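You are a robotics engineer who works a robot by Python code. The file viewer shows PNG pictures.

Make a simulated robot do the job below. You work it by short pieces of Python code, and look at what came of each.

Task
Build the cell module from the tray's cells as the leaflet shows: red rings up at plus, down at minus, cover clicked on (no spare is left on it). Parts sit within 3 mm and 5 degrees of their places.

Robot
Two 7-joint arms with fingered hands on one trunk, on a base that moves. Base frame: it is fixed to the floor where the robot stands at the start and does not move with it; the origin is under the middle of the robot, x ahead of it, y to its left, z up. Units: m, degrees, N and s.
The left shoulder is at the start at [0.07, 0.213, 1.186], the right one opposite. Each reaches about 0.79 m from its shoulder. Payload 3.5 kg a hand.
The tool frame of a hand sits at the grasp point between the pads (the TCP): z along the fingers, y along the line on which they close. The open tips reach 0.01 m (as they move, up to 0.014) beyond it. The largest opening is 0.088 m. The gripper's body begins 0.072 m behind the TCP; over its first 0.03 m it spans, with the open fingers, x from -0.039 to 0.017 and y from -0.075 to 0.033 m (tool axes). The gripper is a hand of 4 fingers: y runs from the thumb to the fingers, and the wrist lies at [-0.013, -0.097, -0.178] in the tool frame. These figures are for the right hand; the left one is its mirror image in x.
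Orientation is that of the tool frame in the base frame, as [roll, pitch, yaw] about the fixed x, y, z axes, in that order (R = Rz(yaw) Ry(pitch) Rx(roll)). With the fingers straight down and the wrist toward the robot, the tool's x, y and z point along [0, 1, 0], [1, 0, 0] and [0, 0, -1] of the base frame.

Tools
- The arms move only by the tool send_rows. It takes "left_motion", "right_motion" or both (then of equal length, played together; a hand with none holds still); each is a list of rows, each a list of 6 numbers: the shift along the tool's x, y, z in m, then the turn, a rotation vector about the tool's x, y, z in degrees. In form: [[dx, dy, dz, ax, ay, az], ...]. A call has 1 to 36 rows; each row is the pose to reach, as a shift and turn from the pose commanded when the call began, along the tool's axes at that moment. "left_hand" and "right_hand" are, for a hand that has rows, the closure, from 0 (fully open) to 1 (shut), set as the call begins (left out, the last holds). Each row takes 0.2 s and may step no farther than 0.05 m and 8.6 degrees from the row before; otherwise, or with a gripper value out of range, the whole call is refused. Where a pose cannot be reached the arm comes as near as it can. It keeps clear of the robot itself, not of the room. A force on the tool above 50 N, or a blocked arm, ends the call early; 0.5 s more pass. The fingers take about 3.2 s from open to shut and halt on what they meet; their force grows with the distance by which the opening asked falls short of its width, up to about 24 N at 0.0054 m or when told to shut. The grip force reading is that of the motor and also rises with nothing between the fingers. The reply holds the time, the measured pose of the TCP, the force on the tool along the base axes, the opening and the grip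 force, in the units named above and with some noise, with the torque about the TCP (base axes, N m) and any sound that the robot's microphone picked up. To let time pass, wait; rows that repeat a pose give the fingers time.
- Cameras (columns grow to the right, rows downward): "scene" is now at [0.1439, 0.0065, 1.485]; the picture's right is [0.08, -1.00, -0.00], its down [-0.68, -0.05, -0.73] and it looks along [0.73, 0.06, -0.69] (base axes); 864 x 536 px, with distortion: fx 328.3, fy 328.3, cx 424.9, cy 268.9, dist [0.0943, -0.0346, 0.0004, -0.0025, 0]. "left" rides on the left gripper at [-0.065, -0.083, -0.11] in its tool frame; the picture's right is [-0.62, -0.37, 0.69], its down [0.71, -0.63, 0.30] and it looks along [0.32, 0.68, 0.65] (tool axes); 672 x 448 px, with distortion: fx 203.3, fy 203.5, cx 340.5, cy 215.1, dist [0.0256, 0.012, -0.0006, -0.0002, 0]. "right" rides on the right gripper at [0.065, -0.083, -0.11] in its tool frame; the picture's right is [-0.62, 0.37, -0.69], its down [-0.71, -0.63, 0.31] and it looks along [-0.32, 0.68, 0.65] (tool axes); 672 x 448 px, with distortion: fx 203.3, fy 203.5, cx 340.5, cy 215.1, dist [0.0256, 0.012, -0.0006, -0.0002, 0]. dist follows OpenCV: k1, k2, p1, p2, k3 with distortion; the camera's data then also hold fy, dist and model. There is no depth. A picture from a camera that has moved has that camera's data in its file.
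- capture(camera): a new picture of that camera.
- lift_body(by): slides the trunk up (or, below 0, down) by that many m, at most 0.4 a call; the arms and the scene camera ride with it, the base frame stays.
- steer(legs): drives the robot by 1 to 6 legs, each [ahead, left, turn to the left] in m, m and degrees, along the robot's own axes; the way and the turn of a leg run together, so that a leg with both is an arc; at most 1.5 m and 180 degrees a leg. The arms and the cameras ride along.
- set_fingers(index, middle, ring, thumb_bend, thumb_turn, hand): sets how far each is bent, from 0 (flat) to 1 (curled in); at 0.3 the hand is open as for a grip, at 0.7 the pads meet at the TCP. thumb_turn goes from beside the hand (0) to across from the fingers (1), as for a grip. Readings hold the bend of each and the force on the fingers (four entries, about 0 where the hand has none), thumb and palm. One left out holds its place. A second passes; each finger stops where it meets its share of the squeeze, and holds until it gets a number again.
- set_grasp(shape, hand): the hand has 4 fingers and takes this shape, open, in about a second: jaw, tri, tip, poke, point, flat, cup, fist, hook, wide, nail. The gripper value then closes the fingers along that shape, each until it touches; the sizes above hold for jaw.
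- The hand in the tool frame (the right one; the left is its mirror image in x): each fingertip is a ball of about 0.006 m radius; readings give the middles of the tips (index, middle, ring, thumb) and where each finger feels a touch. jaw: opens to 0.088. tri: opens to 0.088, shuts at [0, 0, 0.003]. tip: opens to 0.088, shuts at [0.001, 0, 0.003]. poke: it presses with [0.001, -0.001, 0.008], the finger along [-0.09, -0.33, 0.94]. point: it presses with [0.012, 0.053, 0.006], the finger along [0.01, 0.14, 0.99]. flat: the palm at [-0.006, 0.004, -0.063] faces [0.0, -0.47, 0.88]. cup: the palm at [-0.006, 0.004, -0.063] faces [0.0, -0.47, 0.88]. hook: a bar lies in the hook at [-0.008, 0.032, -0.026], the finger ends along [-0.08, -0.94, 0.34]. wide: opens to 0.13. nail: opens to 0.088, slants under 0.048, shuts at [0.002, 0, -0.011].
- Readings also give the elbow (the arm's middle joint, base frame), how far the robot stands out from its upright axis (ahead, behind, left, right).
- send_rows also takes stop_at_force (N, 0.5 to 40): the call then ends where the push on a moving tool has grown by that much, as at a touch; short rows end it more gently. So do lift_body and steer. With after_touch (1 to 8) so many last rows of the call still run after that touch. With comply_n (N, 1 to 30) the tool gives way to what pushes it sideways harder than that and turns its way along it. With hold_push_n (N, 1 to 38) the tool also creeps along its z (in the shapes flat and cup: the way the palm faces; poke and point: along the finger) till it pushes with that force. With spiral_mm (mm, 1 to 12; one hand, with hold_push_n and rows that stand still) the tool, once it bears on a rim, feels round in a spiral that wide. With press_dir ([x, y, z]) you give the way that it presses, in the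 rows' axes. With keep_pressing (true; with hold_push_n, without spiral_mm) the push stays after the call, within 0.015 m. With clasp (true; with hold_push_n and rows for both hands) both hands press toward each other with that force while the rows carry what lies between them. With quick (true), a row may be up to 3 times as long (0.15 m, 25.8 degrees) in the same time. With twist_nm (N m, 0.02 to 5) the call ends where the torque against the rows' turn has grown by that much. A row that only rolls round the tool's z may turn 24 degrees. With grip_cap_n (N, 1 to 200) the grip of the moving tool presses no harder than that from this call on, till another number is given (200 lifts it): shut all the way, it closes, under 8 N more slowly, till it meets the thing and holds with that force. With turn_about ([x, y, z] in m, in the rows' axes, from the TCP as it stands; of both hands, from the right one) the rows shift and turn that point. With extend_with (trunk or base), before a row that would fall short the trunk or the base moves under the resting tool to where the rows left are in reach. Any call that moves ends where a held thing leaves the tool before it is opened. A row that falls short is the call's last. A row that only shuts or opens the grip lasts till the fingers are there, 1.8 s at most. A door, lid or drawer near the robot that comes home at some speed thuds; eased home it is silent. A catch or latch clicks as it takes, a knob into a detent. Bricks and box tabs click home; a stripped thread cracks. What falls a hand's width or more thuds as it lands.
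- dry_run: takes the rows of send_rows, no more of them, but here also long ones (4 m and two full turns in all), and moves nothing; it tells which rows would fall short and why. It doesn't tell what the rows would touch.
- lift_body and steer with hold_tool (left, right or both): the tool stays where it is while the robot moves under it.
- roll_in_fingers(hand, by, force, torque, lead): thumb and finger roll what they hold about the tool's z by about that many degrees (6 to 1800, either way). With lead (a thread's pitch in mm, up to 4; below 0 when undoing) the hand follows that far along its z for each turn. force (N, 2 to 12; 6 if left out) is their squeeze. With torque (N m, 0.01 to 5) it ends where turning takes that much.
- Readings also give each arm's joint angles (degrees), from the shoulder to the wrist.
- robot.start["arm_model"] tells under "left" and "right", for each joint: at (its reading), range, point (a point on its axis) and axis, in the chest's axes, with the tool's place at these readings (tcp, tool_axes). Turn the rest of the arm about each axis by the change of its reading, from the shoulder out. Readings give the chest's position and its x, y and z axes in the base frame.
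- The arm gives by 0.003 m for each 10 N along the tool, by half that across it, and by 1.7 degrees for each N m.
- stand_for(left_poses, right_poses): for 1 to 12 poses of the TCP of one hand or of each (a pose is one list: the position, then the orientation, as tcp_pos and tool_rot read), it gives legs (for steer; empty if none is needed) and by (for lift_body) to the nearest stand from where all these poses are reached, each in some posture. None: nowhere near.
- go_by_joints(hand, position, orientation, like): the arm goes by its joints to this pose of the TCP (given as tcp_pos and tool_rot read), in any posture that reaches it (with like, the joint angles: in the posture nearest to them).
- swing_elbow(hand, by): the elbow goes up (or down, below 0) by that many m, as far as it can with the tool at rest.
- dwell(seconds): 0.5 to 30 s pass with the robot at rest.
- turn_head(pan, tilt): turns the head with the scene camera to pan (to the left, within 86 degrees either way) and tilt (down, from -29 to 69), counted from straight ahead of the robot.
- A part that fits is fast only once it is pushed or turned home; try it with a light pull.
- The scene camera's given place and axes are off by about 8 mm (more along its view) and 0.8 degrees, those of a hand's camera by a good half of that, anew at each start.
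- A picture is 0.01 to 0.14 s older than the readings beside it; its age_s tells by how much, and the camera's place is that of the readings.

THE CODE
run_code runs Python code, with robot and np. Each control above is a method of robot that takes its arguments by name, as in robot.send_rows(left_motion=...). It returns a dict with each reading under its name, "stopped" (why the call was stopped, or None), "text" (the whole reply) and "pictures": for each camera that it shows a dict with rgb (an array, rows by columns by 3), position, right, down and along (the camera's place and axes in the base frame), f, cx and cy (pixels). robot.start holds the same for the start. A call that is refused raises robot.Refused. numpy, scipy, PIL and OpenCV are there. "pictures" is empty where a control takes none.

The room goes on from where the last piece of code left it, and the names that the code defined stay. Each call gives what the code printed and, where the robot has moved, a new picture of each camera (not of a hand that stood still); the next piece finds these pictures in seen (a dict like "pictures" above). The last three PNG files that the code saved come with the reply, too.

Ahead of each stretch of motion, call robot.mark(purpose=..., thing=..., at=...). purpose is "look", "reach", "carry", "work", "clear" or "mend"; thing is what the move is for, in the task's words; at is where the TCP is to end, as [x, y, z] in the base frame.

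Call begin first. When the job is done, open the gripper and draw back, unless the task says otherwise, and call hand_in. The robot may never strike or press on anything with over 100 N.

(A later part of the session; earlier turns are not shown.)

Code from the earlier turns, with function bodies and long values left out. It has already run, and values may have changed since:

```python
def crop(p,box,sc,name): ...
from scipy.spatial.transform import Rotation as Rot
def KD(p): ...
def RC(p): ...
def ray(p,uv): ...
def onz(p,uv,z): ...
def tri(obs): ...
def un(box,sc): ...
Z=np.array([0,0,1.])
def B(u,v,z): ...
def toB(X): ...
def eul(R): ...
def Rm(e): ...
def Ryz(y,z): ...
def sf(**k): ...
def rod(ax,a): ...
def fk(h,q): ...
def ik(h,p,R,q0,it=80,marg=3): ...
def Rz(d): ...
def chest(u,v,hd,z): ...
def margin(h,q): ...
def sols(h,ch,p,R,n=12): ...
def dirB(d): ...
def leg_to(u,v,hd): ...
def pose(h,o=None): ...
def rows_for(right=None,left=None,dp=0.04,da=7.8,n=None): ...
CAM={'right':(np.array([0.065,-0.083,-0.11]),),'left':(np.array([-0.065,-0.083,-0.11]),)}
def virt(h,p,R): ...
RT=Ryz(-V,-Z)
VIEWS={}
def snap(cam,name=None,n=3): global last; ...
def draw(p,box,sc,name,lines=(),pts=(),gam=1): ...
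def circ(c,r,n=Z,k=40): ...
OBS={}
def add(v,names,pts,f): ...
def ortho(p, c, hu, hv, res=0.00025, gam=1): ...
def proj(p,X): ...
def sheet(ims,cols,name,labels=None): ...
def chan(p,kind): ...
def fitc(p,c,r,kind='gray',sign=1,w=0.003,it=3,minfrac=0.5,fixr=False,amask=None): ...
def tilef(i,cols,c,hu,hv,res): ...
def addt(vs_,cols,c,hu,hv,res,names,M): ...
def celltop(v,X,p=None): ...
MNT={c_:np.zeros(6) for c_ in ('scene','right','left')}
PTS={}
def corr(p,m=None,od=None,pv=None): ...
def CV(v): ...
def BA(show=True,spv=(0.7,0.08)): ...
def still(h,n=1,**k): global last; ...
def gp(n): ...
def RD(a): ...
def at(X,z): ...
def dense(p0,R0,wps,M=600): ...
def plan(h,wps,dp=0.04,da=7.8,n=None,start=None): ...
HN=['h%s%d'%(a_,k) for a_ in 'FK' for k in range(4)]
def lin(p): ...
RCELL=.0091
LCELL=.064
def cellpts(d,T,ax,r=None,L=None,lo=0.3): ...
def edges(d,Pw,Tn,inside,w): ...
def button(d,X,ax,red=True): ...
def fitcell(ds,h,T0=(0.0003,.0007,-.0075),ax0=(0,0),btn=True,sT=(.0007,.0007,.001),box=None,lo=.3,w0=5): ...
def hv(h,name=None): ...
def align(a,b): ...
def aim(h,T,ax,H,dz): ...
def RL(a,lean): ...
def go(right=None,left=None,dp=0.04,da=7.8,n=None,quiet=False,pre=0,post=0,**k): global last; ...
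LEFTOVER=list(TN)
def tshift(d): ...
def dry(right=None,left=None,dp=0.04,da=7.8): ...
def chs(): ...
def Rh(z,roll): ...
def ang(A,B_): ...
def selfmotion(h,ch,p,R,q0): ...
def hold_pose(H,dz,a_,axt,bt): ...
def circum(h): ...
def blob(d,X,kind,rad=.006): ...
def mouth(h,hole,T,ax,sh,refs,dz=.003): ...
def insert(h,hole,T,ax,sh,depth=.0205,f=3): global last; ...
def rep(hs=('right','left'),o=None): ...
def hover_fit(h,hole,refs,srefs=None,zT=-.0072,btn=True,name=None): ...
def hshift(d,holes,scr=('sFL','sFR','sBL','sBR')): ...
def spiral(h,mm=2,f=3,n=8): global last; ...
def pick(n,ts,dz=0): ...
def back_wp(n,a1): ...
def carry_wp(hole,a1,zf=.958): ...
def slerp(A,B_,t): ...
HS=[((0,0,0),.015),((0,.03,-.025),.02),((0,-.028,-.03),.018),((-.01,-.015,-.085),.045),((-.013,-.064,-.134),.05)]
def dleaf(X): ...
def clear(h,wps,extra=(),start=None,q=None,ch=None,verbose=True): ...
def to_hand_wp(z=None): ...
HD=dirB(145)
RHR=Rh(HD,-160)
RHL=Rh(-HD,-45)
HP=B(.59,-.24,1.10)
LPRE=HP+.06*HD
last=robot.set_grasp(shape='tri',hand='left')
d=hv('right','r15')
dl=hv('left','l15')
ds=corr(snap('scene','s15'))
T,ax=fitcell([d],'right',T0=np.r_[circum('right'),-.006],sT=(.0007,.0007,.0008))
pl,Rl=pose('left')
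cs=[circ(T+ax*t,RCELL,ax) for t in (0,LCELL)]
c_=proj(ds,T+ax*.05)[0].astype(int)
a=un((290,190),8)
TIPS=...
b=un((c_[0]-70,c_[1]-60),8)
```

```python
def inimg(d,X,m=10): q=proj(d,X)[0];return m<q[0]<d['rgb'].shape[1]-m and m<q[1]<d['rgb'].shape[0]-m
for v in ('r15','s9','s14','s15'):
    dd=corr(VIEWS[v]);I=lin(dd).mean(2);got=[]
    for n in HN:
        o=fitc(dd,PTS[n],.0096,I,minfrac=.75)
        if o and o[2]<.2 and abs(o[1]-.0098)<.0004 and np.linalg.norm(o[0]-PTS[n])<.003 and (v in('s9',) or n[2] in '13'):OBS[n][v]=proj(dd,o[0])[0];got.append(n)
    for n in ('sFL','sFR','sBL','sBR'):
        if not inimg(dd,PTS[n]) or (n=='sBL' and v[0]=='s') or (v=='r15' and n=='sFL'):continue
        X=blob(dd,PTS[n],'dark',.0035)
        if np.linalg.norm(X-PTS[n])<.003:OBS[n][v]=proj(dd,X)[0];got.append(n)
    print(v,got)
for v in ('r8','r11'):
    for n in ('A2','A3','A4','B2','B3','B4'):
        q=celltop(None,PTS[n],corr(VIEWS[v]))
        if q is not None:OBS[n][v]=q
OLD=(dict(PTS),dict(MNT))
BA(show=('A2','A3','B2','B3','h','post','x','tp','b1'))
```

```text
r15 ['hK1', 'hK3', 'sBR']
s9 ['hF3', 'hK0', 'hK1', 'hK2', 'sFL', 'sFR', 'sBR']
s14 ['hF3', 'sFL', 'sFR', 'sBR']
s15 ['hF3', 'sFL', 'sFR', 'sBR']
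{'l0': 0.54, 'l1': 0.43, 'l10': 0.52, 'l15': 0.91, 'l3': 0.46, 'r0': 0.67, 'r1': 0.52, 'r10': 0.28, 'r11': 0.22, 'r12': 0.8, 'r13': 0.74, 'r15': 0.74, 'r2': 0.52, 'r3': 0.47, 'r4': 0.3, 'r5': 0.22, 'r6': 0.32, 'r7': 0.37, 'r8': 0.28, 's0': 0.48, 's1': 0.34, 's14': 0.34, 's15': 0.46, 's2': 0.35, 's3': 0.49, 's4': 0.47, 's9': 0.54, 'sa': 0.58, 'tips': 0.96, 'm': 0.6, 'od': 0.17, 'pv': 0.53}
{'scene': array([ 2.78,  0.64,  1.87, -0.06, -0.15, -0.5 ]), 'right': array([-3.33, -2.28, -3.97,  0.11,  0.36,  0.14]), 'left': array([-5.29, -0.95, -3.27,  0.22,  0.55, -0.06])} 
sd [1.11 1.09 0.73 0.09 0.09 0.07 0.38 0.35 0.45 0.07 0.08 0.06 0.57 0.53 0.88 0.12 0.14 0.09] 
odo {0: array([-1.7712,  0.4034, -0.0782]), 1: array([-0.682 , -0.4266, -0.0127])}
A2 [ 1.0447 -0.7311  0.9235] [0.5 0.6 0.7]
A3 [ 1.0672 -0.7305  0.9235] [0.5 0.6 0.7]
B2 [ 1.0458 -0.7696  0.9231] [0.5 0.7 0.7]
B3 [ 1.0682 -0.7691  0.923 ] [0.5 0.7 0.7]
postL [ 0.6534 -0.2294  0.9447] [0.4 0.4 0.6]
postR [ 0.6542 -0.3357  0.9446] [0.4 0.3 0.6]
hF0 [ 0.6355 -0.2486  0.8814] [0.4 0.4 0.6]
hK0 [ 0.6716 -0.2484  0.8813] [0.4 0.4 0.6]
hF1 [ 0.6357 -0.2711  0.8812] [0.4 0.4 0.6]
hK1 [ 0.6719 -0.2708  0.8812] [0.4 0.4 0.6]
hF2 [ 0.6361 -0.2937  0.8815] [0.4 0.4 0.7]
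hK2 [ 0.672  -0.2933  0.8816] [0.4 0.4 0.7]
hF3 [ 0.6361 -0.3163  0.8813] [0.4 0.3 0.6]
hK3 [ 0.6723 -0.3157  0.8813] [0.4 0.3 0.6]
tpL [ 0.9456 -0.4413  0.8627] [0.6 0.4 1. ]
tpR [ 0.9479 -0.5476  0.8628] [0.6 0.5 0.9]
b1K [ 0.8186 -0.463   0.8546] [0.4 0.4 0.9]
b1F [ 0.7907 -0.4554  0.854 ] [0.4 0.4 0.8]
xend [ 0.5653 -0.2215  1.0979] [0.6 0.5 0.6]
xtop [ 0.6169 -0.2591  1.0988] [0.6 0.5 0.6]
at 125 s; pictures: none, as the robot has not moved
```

```python
def hand_measure(zT):
    d=hv('right');T,ax=fitcell([d],'right',T0=np.r_[circum('right'),zT],sT=(.0007,.0007,.0008))
    ds=corr(snap('scene'));shs=hshift(ds,[],('sFL','sFR','sBR'));ds=dict(ds,position=ds['position']-shs*.7)
    E1=T+ax*LCELL
    T,ax=fitcell([d,ds],'right',T0=np.r_[circum('right'),zT],ax0=(pose('right')[1].T@ax)[:2],sT=(.0007,.0007,.0008),w0=6)
    E=T+ax*LCELL;print('  end',toB(E1),toB(E),toB(ax))
    dl=hv('left');draw(dl,(320,220,440,310),8,'a.png',[circ(T+ax*t,RCELL,ax) for t in (0,LCELL)],gam=.7)
    return E,ax
def hand_take(E,ax):
    pl,Rl=pose('left');R=align(Rl[:,2],-ax)@Rl;G=E-R@np.array([0,.0009,-.0068])
    go(left=[(G-.016*R[:,2],R,.012),(G,R,.01)])
    still('left',1,left_hand=1.0,grip_cap_n=16);print('  centre',circum('left'));rep(['right'])
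E,ax=hand_measure(-.006)
if np.linalg.norm(E-PTS['xend'])<.003:
    robot.mark(purpose="reach",thing="first minus cell",at=list(E-.0068*ax))
    hand_take(E,ax)
    dl=hv('left');fitcell([dl],'left',T0=np.r_[circum('left'),-.0068],btn=False)
```

```text
cell top(tool mm) [-1.4091  1.259  -5.7087] tilt deg [0.9161 0.2996] bottom(tool) [-0.386   1.5936 58.2822] n [41] rms 0.79
  refs [('sFL', [-0.1, 0.7]), ('sFR', [0.4, 0.4]), ('sBR', [0.5, 0.2])]
  cell top(tool mm) [-1.5293  1.1709 -7.843 ] tilt deg [ 1.4672 -0.2363] bottom(tool) [ 0.1091  0.907  56.1355] n [42, 48] rms 1.12
  end [ 0.5628 -0.2196  1.0971] [ 0.565  -0.2203  1.0976] [-0.8015  0.598  -0.0065]
t 126.6  {'right_touch': [[0.0062, 0.0082, 0.004], [-0.0055, 0.0086, 0.0043], None, [0.0004, -0.0081, 0.0021]]} chestz 1.1857
  left [ 0.5695 -0.2256  1.0981] y [0.414 0.568 0.711] z [ 0.804 -0.594  0.006] F [ 0.3 -0.3  0.2] open 0.0286 ff [0.0, 0.0, 0.0, 0.0, 0.0, 0.0] q [77, 41, 56, 120, -59, -9, -67]
t 128.3  {'left_mean force': [-0.07, -0.25, 0.02], 'left_touch': [[-0.0051, 0.0065, 0.0027], [0.006, 0.0074, 0.0029], None, [0.0002, -0.0088, 0.002]], 'right_mean force': [0.05, -0.03, -0.42], 'right_touch': [[0.0061, 0.0079, 0.0037], [-0.0062, 0.0093, 0.0029], None, [-0.0007, -0.008, 0.0026]]} chestz 1.1857
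  left [ 0.5692 -0.2253  1.098 ] y [0.414 0.568 0.711] z [ 0.804 -0.594  0.006] F [-0.  -0.1  0.1] open 0.0097 ff [3.9, 5.6, 0.0, 0.0, 9.9, 0.0] q [77, 41, 56, 120, -59, -9, -67]
    tips [[-0.0084, 0.0098, 0.0028], [0.0083, 0.0111, 0.003], [0.0204, -0.0057, -0.0498], [0.0001, -0.0129, 0.0009]]
  centre [ 0.0007 -0.0001]
t 128.3  {'left_mean force': [-0.07, -0.25, 0.02], 'left_touch': [[-0.0051, 0.0065, 0.0027], [0.006, 0.0074, 0.0029], None, [0.0002, -0.0088, 0.002]], 'right_mean force': [0.05, -0.03, -0.42], 'right_touch': [[0.0061, 0.0079, 0.0037], [-0.0062, 0.0093, 0.0029], None, [-0.0007, -0.008, 0.0026]]} chestz 1.1857
  right [ 0.6106 -0.2526  1.0981] y [-0.195 -0.279 -0.94 ] z [-0.816  0.577 -0.002] F [ 0.9 -0.2  0.5] open 0.0107 ff [7.4, 7.6, 0.0, 0.1, 14.2, 0.1] q [148, 9, -21, 124, -67, -36, 119]
  cell top(tool mm) [ 1.3117 -0.6112 -7.1607] tilt deg [ 0.4019 -0.1809] bottom(tool) [ 1.7606 -0.8133 56.8374] n [30] rms 0.65
at 128 s; pictures: scene, left, a.png, fit.png
```

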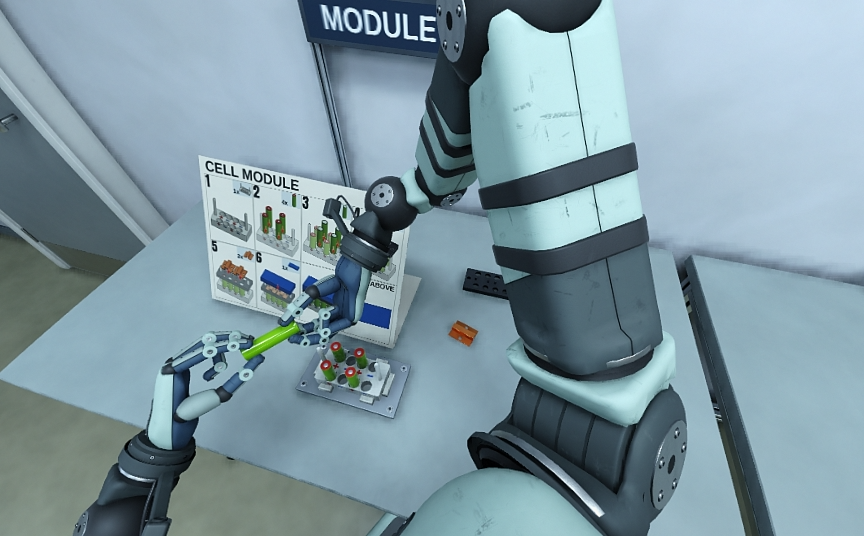

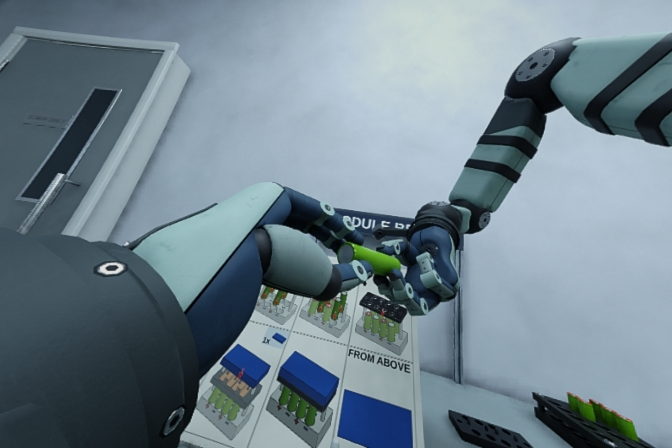

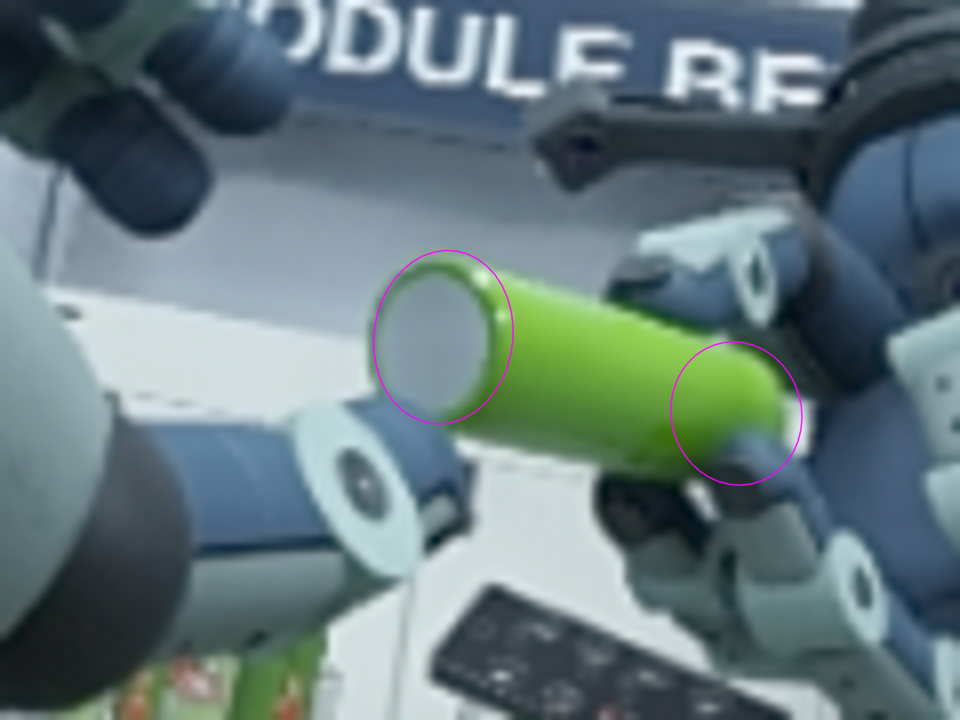

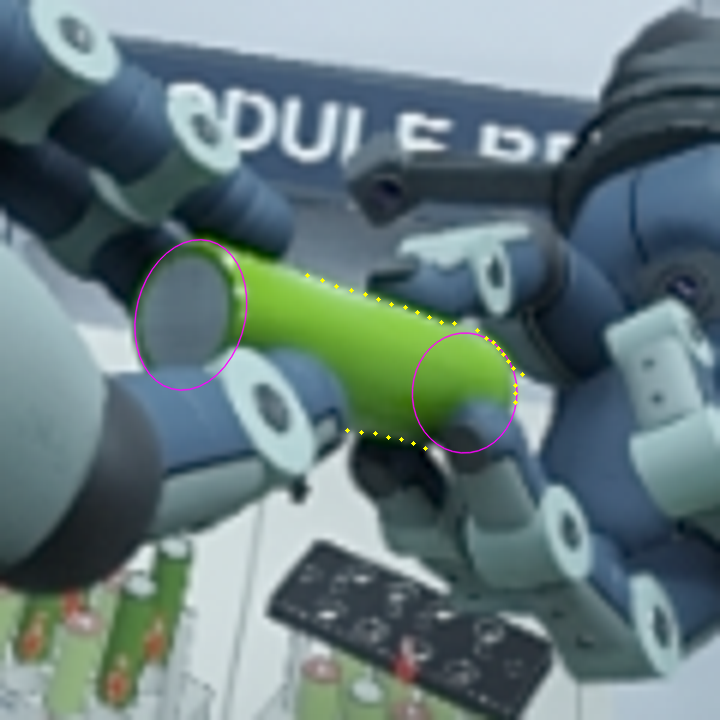

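```python
def from_hand_wp(n):
    p,R=pose('right');G=gp(n)
    return [(p-.03*R[:,2],R,.025),(B(.78,-.53,HP[2]-.04),slerp(RT,RHR,.5)),(at(G,.975)+B(-.012,.015,0),RT),(at(G,.94),RT,.02)]
def left_down_wp(hole,a1,zf=.991):
    p,R=pose('left');H=PTS[hole];Rf=RD(a1)
    return [(p-.012*R[:,2],R,.005),(at(H,1.025)+B(-.012,.005,0),slerp(R,Rf,.93)),(at(H,zf),Rf,.02)]
wr=from_hand_wp('B2');wl=left_down_wp('hK1',10)
clear('right',wr);clear('left',wl)
dry(left=wl+[(at(PTS['hK1'],.92),RD(10))])
if dry(right=wr,left=wl):
    robot.mark(purpose="carry",thing="first minus cell",at=list(at(PTS['hK1'],.922)))
    still('right',1,right_hand=0.745)
    go(right=wr,left=wl)
    T,ax,sh=hover_fit('left','hK1',['hF1','hK3','hF3'],['hF3','hK3'],zT=-.0068,btn=False,name='l16')
```

```text
clear of leaflet right (np.float64(0.045), 'cam', 3) q [114.  38. -70.  82. -17. -35.  97.]
  clear of leaflet left (np.float64(0.084), 'hand1', 16) q [131. -10.  58. 106.  27.   6. -21.]
[19] ['left hand would fall short: row 17, 18, 19 (row 17: the arm would meet the other arm; short by 0.027 m and 0.0 degrees; the last pose is in reach with the trunk moved by -0.1 m; with extend_with the robot looks for a place from which the rows are in reach)']
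[21, 21] ['every row is in reach']
t 129.8  {'left_mean force': [0.06, -0.1, 0.14], 'left_touch': [[-0.0047, 0.006, 0.003], [0.0061, 0.0072, 0.0032], None, [0.0, -0.0098, 0.0032]], 'right_mean force': [0.08, 0.15, -0.42]} chestz 1.1857
  right [ 0.6106 -0.2526  1.0982] y [-0.196 -0.278 -0.94 ] z [-0.815  0.579 -0.002] F [-0.3 -0.6 -0.1] open 0.0227 ff [0.2, 0.1, 0.0, 0.0, 0.0, 0.1] q [148, 9, -21, 124, -67, -36, 119]
    tips [[0.0081, 0.018, 0.0049], [-0.0076, 0.0173, 0.0027], [-0.0203, -0.0051, -0.0503], [0.0002, -0.0177, 0.0018]]
t 135.1  {'left_touch': [[-0.0036, 0.0059, 0.0025], [0.006, 0.0073, 0.0029], None, [0.0014, -0.009, 0.0021]]} chestz 1.1855
  right [ 1.0511 -0.7709  0.9404] y [ 0.009 -1.     0.   ] z [-0.002 -0.    -1.   ] F [-0.  -0.4 -0.6] open 0.0223 ff [0.1, 0.0, 0.0, 0.0, 0.0, 0.0] q [115, 38, -71, 82, -17, -35, 96]
  left [ 0.6709 -0.2716  0.9915] y [0.985 0.17  0.002] z [ 0.002 -0.003 -1.   ] F [0.4 0.5 0.2] open 0.0104 ff [4.4, 6.4, 0.0, 0.0, 10.7, 0.1] q [131, -9, 58, 108, 27, 6, -21]
  refs [('hK3', [-1.5, 0.9]), ('hF3', [-1.9, 1.1])]
  refs [('sFL', [-0.1, 0.5]), ('sFR', [0.6, 0.6]), ('sBL', [-0.4, -0.4]), ('sBR', [0.2, 0.2])]
  cell top(tool mm) [ 2.3308 -1.6244 -6.6518] tilt deg [-0.0731  0.7367] bottom(tool) [ 2.2491 -0.8015 57.3429] n [33] rms 1.36
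  cell top(tool mm) [ 2.3713 -1.5594 -6.5902] tilt deg [0.0023 0.714 ] bottom(tool) [ 2.3738 -0.7619 57.4048] n [33, 14] rms 1.29
  end - hole [-0.3395  0.2036 52.8823] [ 0.0146 -0.001  -0.9999]
at 135 s; pictures: scene, right, left, fit.png
```

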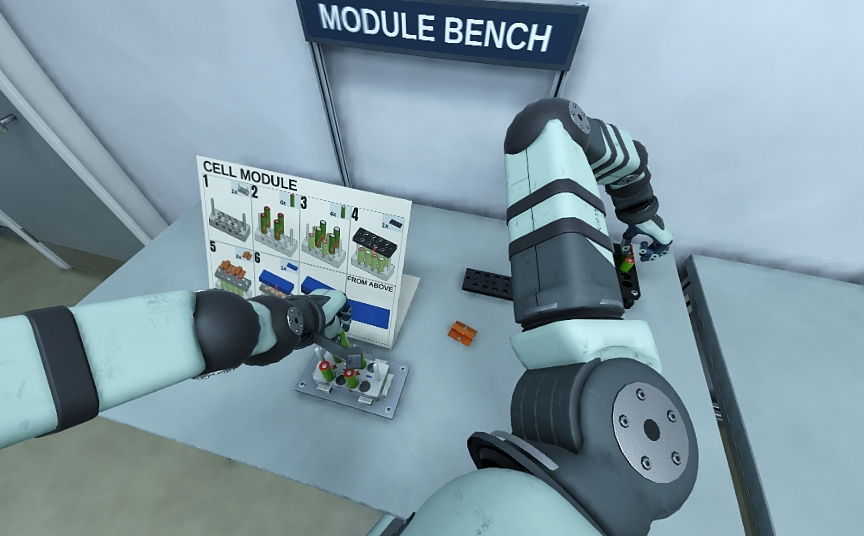

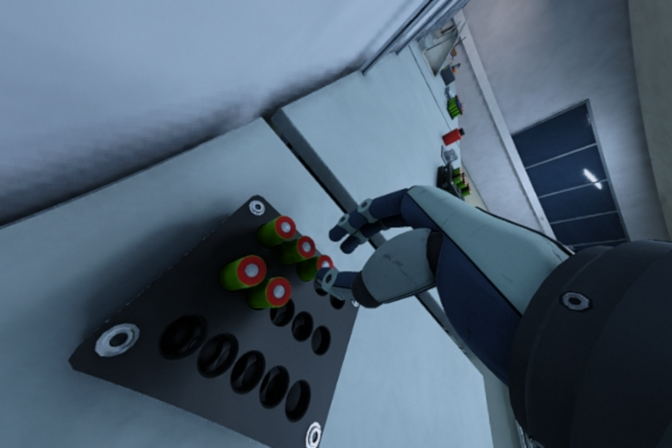

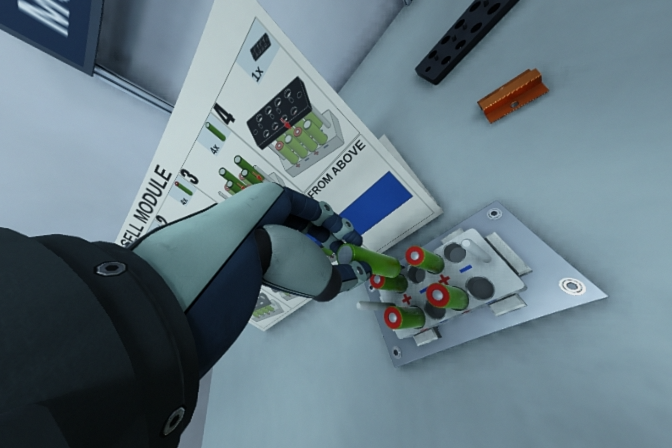

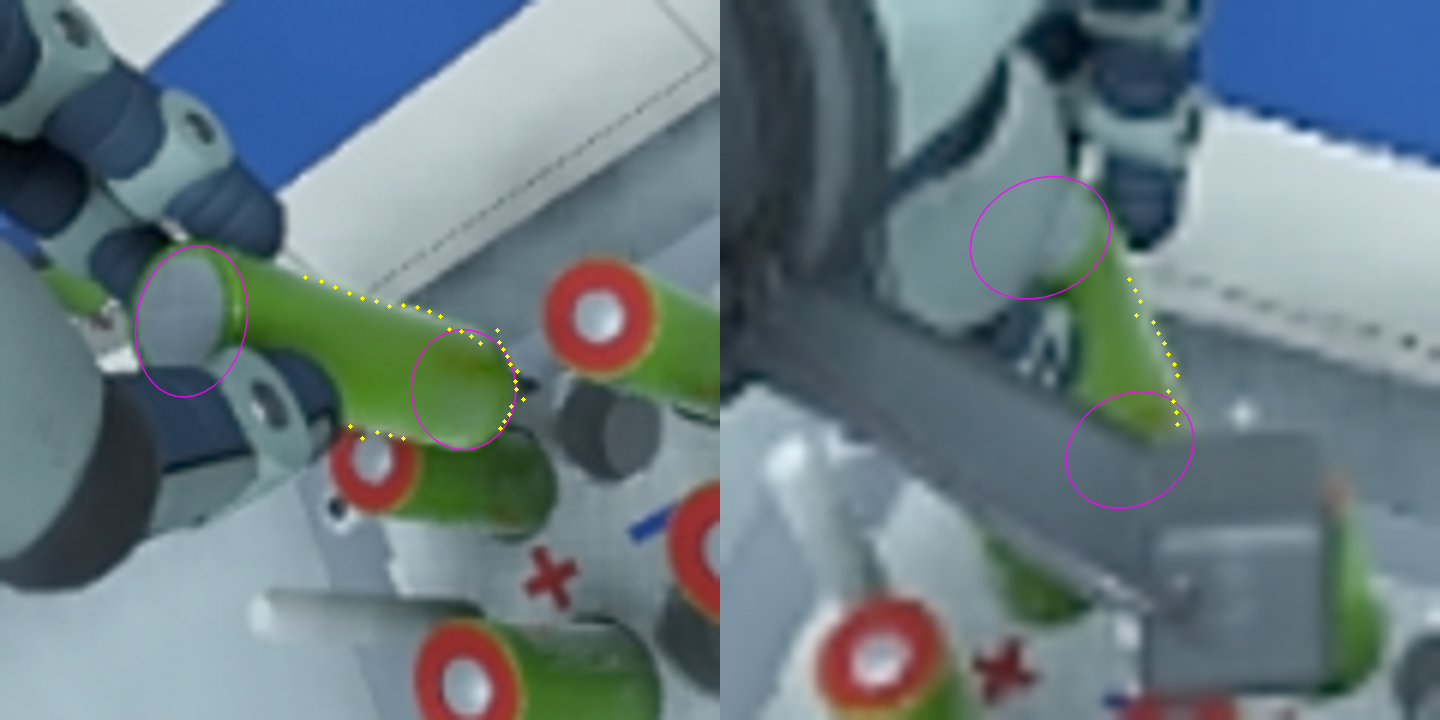

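```python
def mouth(h,hole,T,ax,sh,refs,dz=.003):
    p,R=pose(h);axt=R.T@ax;Tt=R.T@(T-p);hz=(T+ax*LCELL-PTS[hole])[2]
    w=[aim(h,T,ax,PTS[hole]+sh,dz)+(.014 if hz>.03 else .006,)]
    if hz>.03:w=[aim(h,T,ax,PTS[hole]+sh,hz-.008)+(.01,)]+w
    go(**{h:w})
    d=hv(h);sh=hshift(d,refs);p,R=pose(h);T=p+R@Tt;ax=R@axt
    print('  end - hole',toB(T+ax*LCELL-PTS[hole]-sh)*1e3,toB(ax))
    c_=proj(d,T+ax*LCELL*.7)[0].astype(int)
    draw(d,(c_[0]-55,c_[1]-45,c_[0]+55,c_[1]+45),8,'fit.png',[circ(T,RCELL,ax),circ(T+ax*LCELL,RCELL,ax)],gam=.7)
    return T,ax,sh
dl=hv('left');sh=hshift(dl,['hK1','hK3','hF3'])
T,ax,sh=mouth('left','hK1',T,ax,sh,['hF1','hK3','hF3'])
```

```text
refs [('hK3', [-1.5, 0.9]), ('hF3', [-2.0, 1.1])]
t 136.6  {'left_touch': [[-0.0043, 0.0062, 0.0027], [0.0063, 0.0075, 0.0025], None, [0.001, -0.01, 0.001]]} chestz 1.1869
  left [ 0.674  -0.2722  0.9427] y [ 0.985  0.17  -0.017] z [-0.018  0.002 -1.   ] F [ 0.5 -0.6  0.4] open 0.0104 ff [3.9, 7.5, 0.1, 0.0, 11.0, 0.0] q [124, -12, 54, 105, 26, 11, -23]
  refs [('hK3', [-0.1, 1.1]), ('hF3', [-0.8, 1.2])]
  end - hole [ 0.377  -0.2519  4.1267] [-0.0058  0.0043 -1.    ]
at 137 s; pictures: scene, left, fit.png
```

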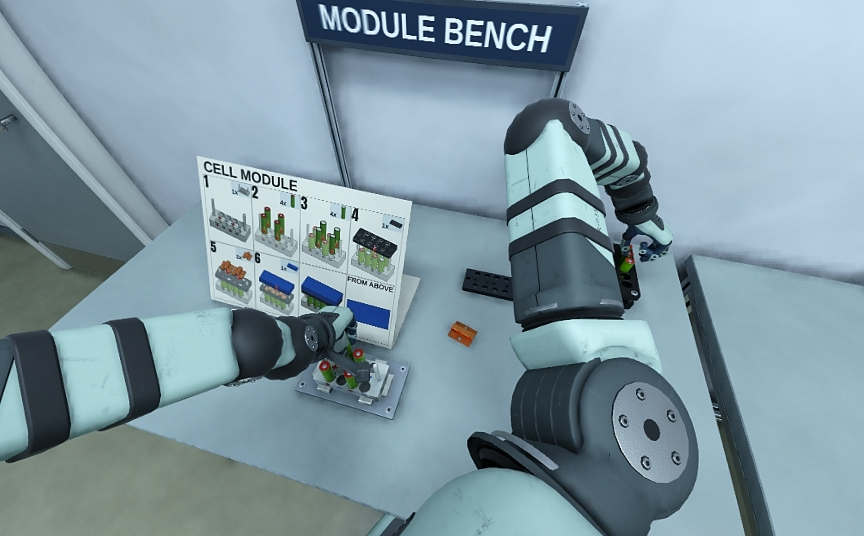

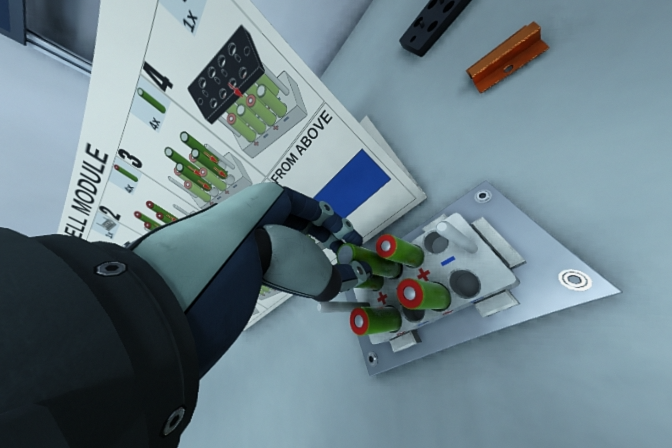

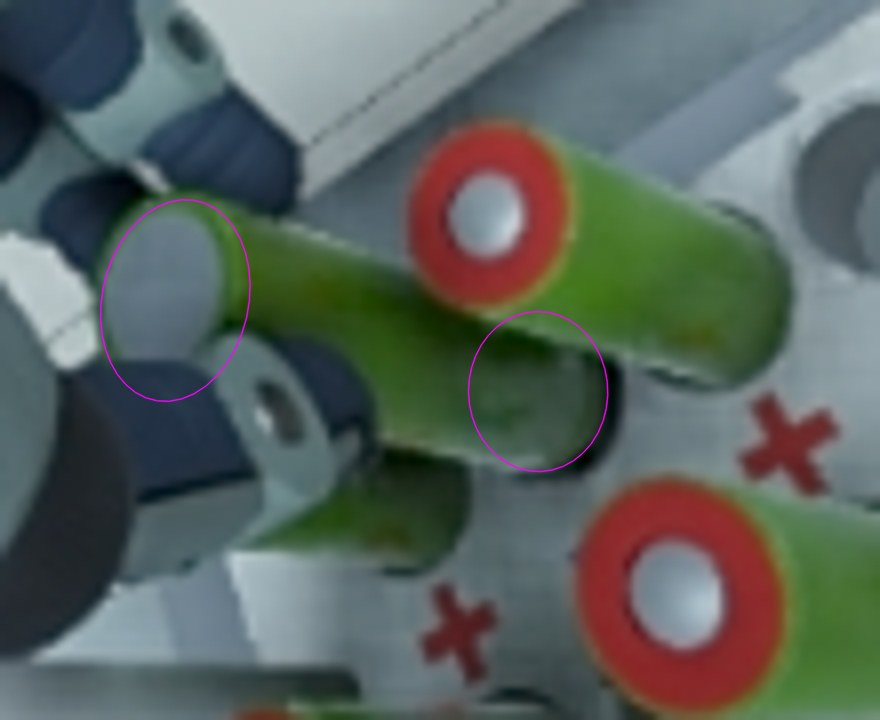

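```python
insert('left','hK1',T+0.0005*dirB(48),ax,sh,depth=.016,f=5)
```

```text
t 138.3  {'left_touch': [[-0.0044, 0.0058, 0.0028], [0.0055, 0.0071, 0.0046], None, [0.0012, -0.0103, 0.0013]]} chestz 1.1868
  left [ 0.6728 -0.2704  0.9216] y [ 0.985  0.17  -0.017] z [-0.018  0.002 -1.   ] F [ 0.1 -0.3  0. ] open 0.0104 ff [3.9, 7.8, 0.1, 0.1, 11.0, 0.1] q [122, -14, 52, 104, 25, 13, -24]
  depth mm 16.9732824118729
at 138 s; pictures: scene, left
```

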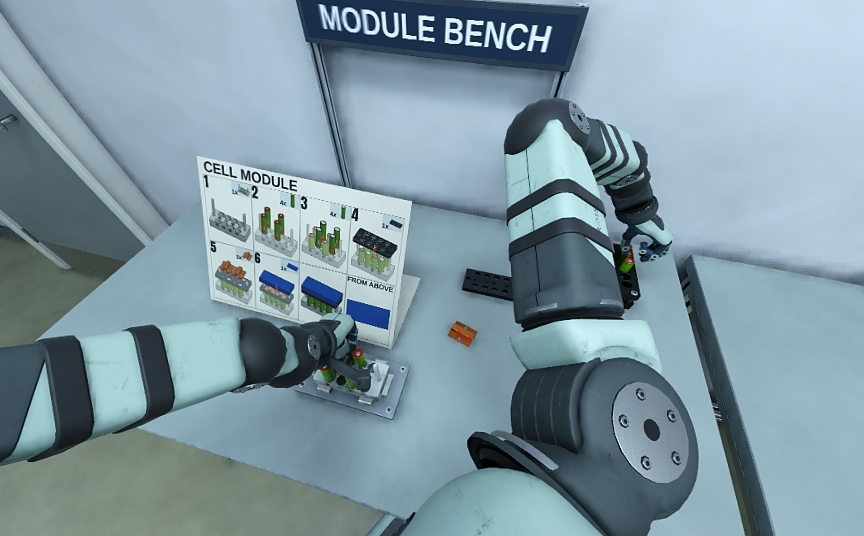

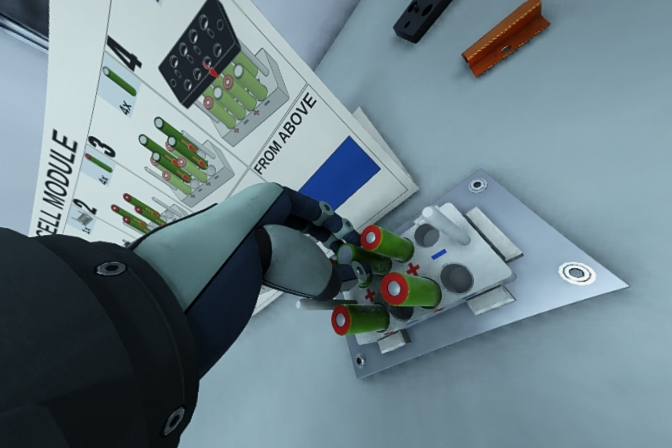

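```python
def both(wr,wl,pre_l=0,pre_r=0,nl=None,test=True,**k):
    global last
    rr=[[0.]*6]*pre_r+(plan('right',wr) if wr else []);rl=[[0.]*6]*pre_l+(plan('left',wl,n=nl) if wl else []);n=max(len(rr),len(rl))
    pad=lambda x:x+[x[-1] if x else [0.]*6]*(n-len(x));rw=dict(right_motion=pad(rr),left_motion=pad(rl))
    if test:
        t=robot.dry_run(**rw)['text'];assert t.startswith('every row'),t
    last=robot.send_rows(**rw,**k);rep();assert not last['stopped']
def next_minus(n,label,dz=0):
    d=hv('right');ts=tshift(d);assert len(ts)>=2 and np.linalg.norm(np.median(list(ts.values()),0))<.005
    G=gp(n)+(ts[n] if n in ts else np.median(list(ts.values()),0))+dz*Z
    robot.mark(purpose="reach",thing=label,at=list(G))
    both([(at(G,.932),RT,.007),(G,RT,.01)],None,left_hand=0.755,test=False)
    still('right',1,right_hand=1.0,grip_cap_n=16);LEFTOVER.remove(n);print('  centre',circum('right'))
    assert last['right_opening']>.007 and last['left_opening']>.018
    robot.mark(purpose="carry",thing=label,at=list(HP-.025*HD))
    p,R=pose('left');wr=to_hand_wp();assert clear('right',wr)>.03
    both(wr,[(at(p,.962),R,.02),(LPRE,RHL)])
next_minus('B2','second minus cell')
E,ax=hand_measure(-.0075)
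```

```text
tray [('A3', [0.6, -0.0]), ('A4', [0.7, 0.0]), ('B3', [0.6, 0.3]), ('B4', [0.5, 0.2])]
t 139.8  {} chestz 1.1868
  right [ 1.0455 -0.767   0.9151] y [ 0. -1.  0.] z [-0.005 -0.    -1.   ] F [0.  0.8 0.3] open 0.0223 ff [0.0, 0.0, 0.1, 0.0, 0.0, 0.0] q [112, 39, -67, 82, -15, -33, 98]
  left [ 0.6726 -0.2703  0.9217] y [ 0.985  0.17  -0.017] z [-0.018  0.002 -1.   ] F [ 0.4  0.7 -0.7] open 0.0206 ff [0.0, 0.0, 0.0, 0.0, 0.0, 0.0] q [122, -14, 52, 104, 25, 13, -24]
t 141.3  {'left_mean force': [0.05, -0.2, -0.05], 'right_mean force': [0.59, -0.6, 0.2], 'right_touch': [[0.0056, 0.0077, 0.0047], [-0.0048, 0.0077, 0.003], None, [0.0011, -0.008, 0.0016]]} chestz 1.1868
  right [ 1.0448 -0.768   0.9137] y [ 0.    -1.     0.002] z [-0.005 -0.002 -1.   ] F [ 0.3 -2.4 -0.9] open 0.0088 ff [7.0, 5.5, 0.0, 0.0, 10.5, 0.0] q [112, 39, -67, 82, -15, -33, 98]
    tips [[0.0077, 0.0108, 0.0041], [-0.0072, 0.0106, 0.003], [-0.0214, -0.0055, -0.0513], [-0.0002, -0.0119, 0.0016]]
  centre [0.0004 0.0002]
  clear of leaflet right (np.float64(0.071), 'cam', 18) q [146.   5. -24. 123. -73. -35. 121.]
t 147.3  {'right_touch': [[0.0049, 0.0072, 0.0038], [-0.0063, 0.0072, 0.0042], None, [-0.0009, -0.0091, 0.0023]]} chestz 1.1867
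  right [ 0.6111 -0.2513  1.0976] y [-0.194 -0.283 -0.939] z [-0.814  0.58  -0.007] F [ 0.9 -0.2 -1. ] open 0.0085 ff [8.9, 8.0, 0.1, 0.0, 14.8, 0.1] q [147, 8, -22, 123, -69, -36, 120]
  left [ 0.5411 -0.2046  1.0981] y [0.405 0.58  0.707] z [ 0.82  -0.572  0.   ] F [ 0.8 -0.5  0.2] open 0.0206 ff [0.1, 0.0, 0.0, 0.1, 0.1, 0.0] q [79, 47, 53, 122, -59, -12, -65]
  cell top(tool mm) [-1.0956 -0.6245 -7.4902] tilt deg [0.7824 0.498 ] bottom(tool) [-0.2217 -0.0683 56.5014] n [42] rms 0.89
  refs [('sFL', [-0.1, 0.7]), ('sFR', [0.4, 0.4]), ('sBR', [0.6, 0.2])]
  cell top(tool mm) [-1.7855 -0.1767 -8.8726] tilt deg [ 1.6288 -0.0917] bottom(tool) [ 0.0332 -0.2791 55.1015] n [42, 48] rms 1.24
  end [ 0.565  -0.2187  1.0974] [ 0.5663 -0.2193  1.0975] [-0.7983  0.6021 -0.0148]
at 147 s; pictures: scene, right, left, fit.png, a.png
```

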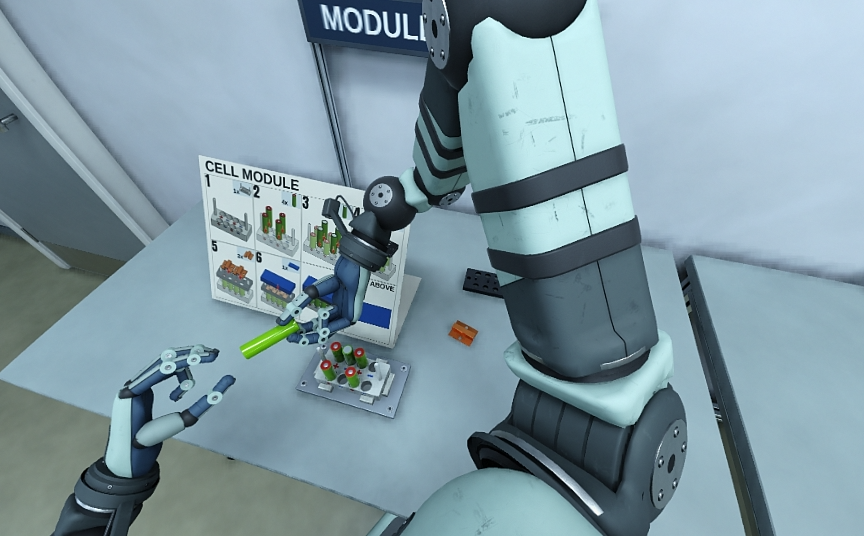

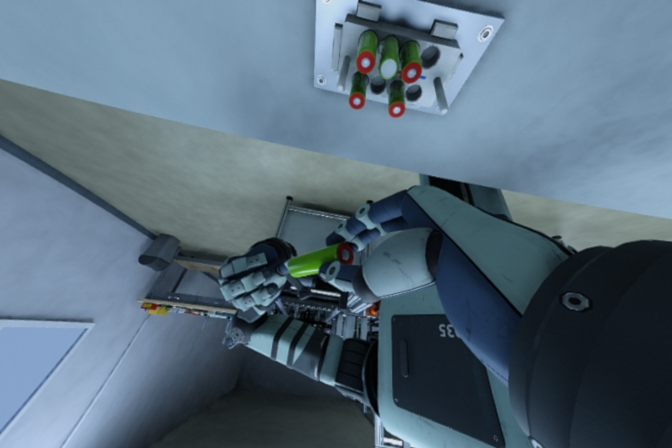

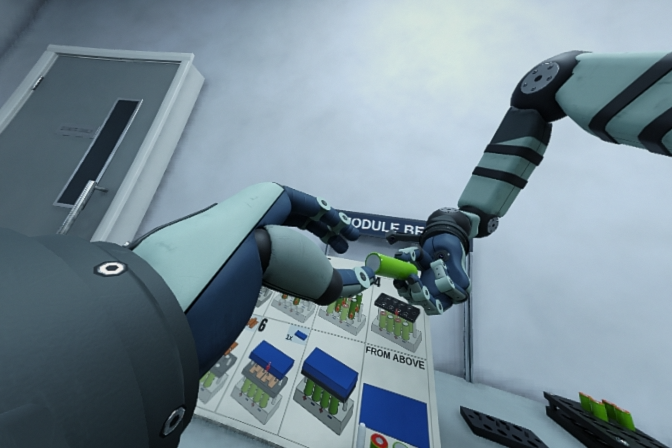

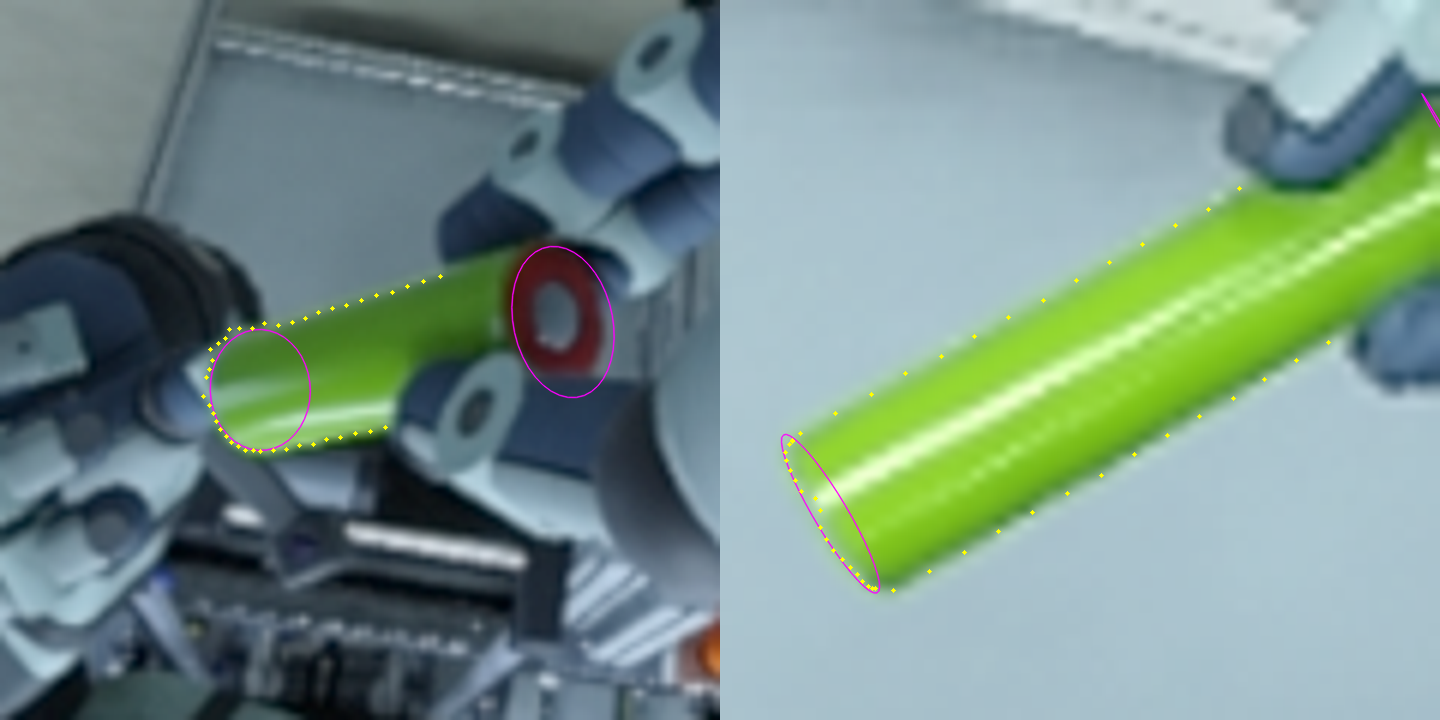

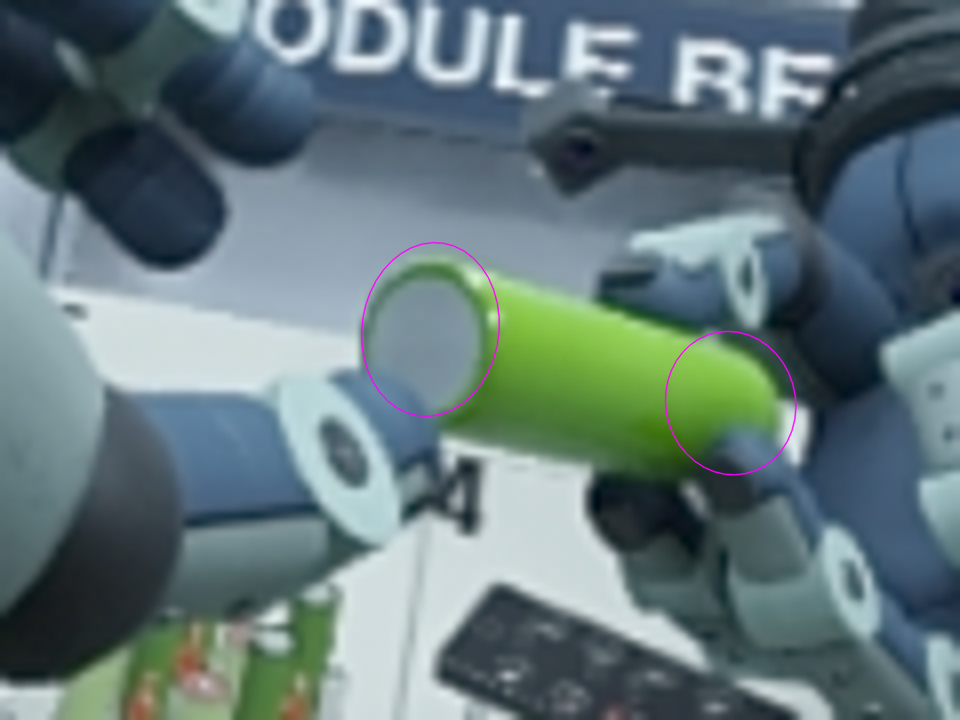

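```python
def hand_take(E,ax):
    pl,Rl=pose('left');R=align(Rl[:,2],-ax)@Rl;G=E-.0007*Z-R@np.array([0,.0007,-.0068])
    go(left=[(G-.016*R[:,2],R,.012),(G,R,.01)],left_hand=.7)
    still('left',1,left_hand=1.0,grip_cap_n=16);print('  centre',circum('left'))
    ff=last['left_finger forces'];assert last['left_opening']>.007 and min(ff[0],ff[1])>2 and ff[4]>6
def pass_over(label,E,ax,hole,a1,wr_fn):
    robot.mark(purpose="reach",thing=label,at=list(E-.0068*ax))
    hand_take(E,ax)
    wr=wr_fn();wl=left_down_wp(hole,a1);assert clear('right',wr)>.03 and dry(right=wr,left=wl)
    robot.mark(purpose="carry",thing=label,at=list(at(PTS[hole],.922)))
    still('right',1,right_hand=0.745)
    go(right=wr,left=wl)
pass_over('second minus cell',E,ax,'hF1',0,lambda:from_hand_wp('A3'))
T,ax,sh=hover_fit('left','hF1',['hF1','hK3','hF3'],zT=-.0068,btn=False,name='l17')
```

```text
t 148.8  {'right_touch': [[0.0053, 0.0068, 0.004], [-0.0064, 0.0072, 0.0029], None, [-0.0009, -0.0085, 0.0023]]} chestz 1.1867
  left [ 0.5696 -0.2242  1.0967] y [0.417 0.567 0.711] z [ 0.796 -0.606  0.016] F [-0.1 -1.1  0.4] open 0.0245 ff [0.0, 0.0, 0.1, 0.1, 0.1, 0.0] q [77, 40, 55, 119, -60, -10, -65]
t 151.2  {'left_mean force': [0.19, 0.07, 0.08], 'left_touch': [[-0.0044, 0.0067, 0.003], [0.0073, 0.0092, 0.0026], None, [0.0, -0.0079, 0.0025]], 'right_mean force': [-0.23, 0.09, -0.41], 'right_touch': [[0.0064, 0.0067, 0.0031], [-0.0064, 0.0066, 0.0038], None, [-0.0012, -0.0098, 0.0028]]} chestz 1.1867
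  left [ 0.5698 -0.2243  1.0967] y [0.417 0.567 0.711] z [ 0.796 -0.606  0.016] F [ 0.3 -0.9  0.5] open 0.0103 ff [5.8, 8.5, 0.0, 0.1, 14.0, 0.1] q [77, 40, 55, 119, -60, -10, -65]
    tips [[-0.0069, 0.0083, 0.0031], [0.0084, 0.0121, 0.0027], [0.0214, -0.0047, -0.0543], [0.0, -0.0124, 0.0026]]
  centre [ 0.0032 -0.0002]
  clear of leaflet right (np.float64(0.046), 'cam', 3) q [112.  36. -68.  76. -19. -40. 103.]
[21, 21] ['every row is in reach']
t 152.6  {'left_mean force': [0.15, 0.02, 0.23], 'left_touch': [[-0.0039, 0.0059, 0.0029], [0.0067, 0.0089, 0.0036], None, [0.001, -0.0079, 0.0027]], 'right_mean force': [-0.3, -0.19, -0.2]} chestz 1.1867
  right [ 0.6111 -0.2513  1.0978] y [-0.194 -0.284 -0.939] z [-0.815  0.579 -0.007] F [ 0.9 -0.1  0.3] open 0.021 ff [0.0, 0.1, 0.0, 0.0, 0.0, 0.0] q [147, 8, -22, 123, -69, -36, 120]
    tips [[0.0067, 0.0181, 0.004], [-0.0075, 0.0171, 0.004], [-0.0206, -0.0061, -0.047], [-0.0001, -0.0182, 0.003]]
t 158.0  {'left_touch': [[-0.0057, 0.0049, 0.002], [0.0078, 0.009, 0.003], None, [0.0002, -0.008, 0.0016]]} chestz 1.1864
  right [ 1.0683 -0.7266  0.9404] y [ 0.002 -1.    -0.005] z [-0.     0.005 -1.   ] F [-0.2  0.1 -0.7] open 0.021 ff [0.0, 0.1, 0.0, 0.1, 0.0, 0.1] q [113, 36, -67, 78, -17, -40, 101]
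  left [ 0.6365 -0.2732  0.9905] y [ 1.     0.003 -0.   ] z [ 0.    -0.007 -1.   ] F [ 0.9  0.5 -0.5] open 0.0091 ff [5.9, 10.6, 0.1, 0.0, 14.7, 0.1] q [132, -2, 55, 115, 20, 6, -32]
  refs [('hF1', [-1.0, 2.4]), ('hK3', [-0.6, 1.1]), ('hF3', [-1.0, 1.4])]
  cell top(tool mm) [ 3.87   -0.5177 -6.8477] tilt deg [0.208  1.7018] bottom(tool) [ 4.1023  1.3825 57.1237] n [27] rms 1.02
  end - hole [ 3.1867  0.2062 52.1271] [ 0.0297 -0.0032 -0.9996]
at 158 s; pictures: scene, right, left, fit.png
```

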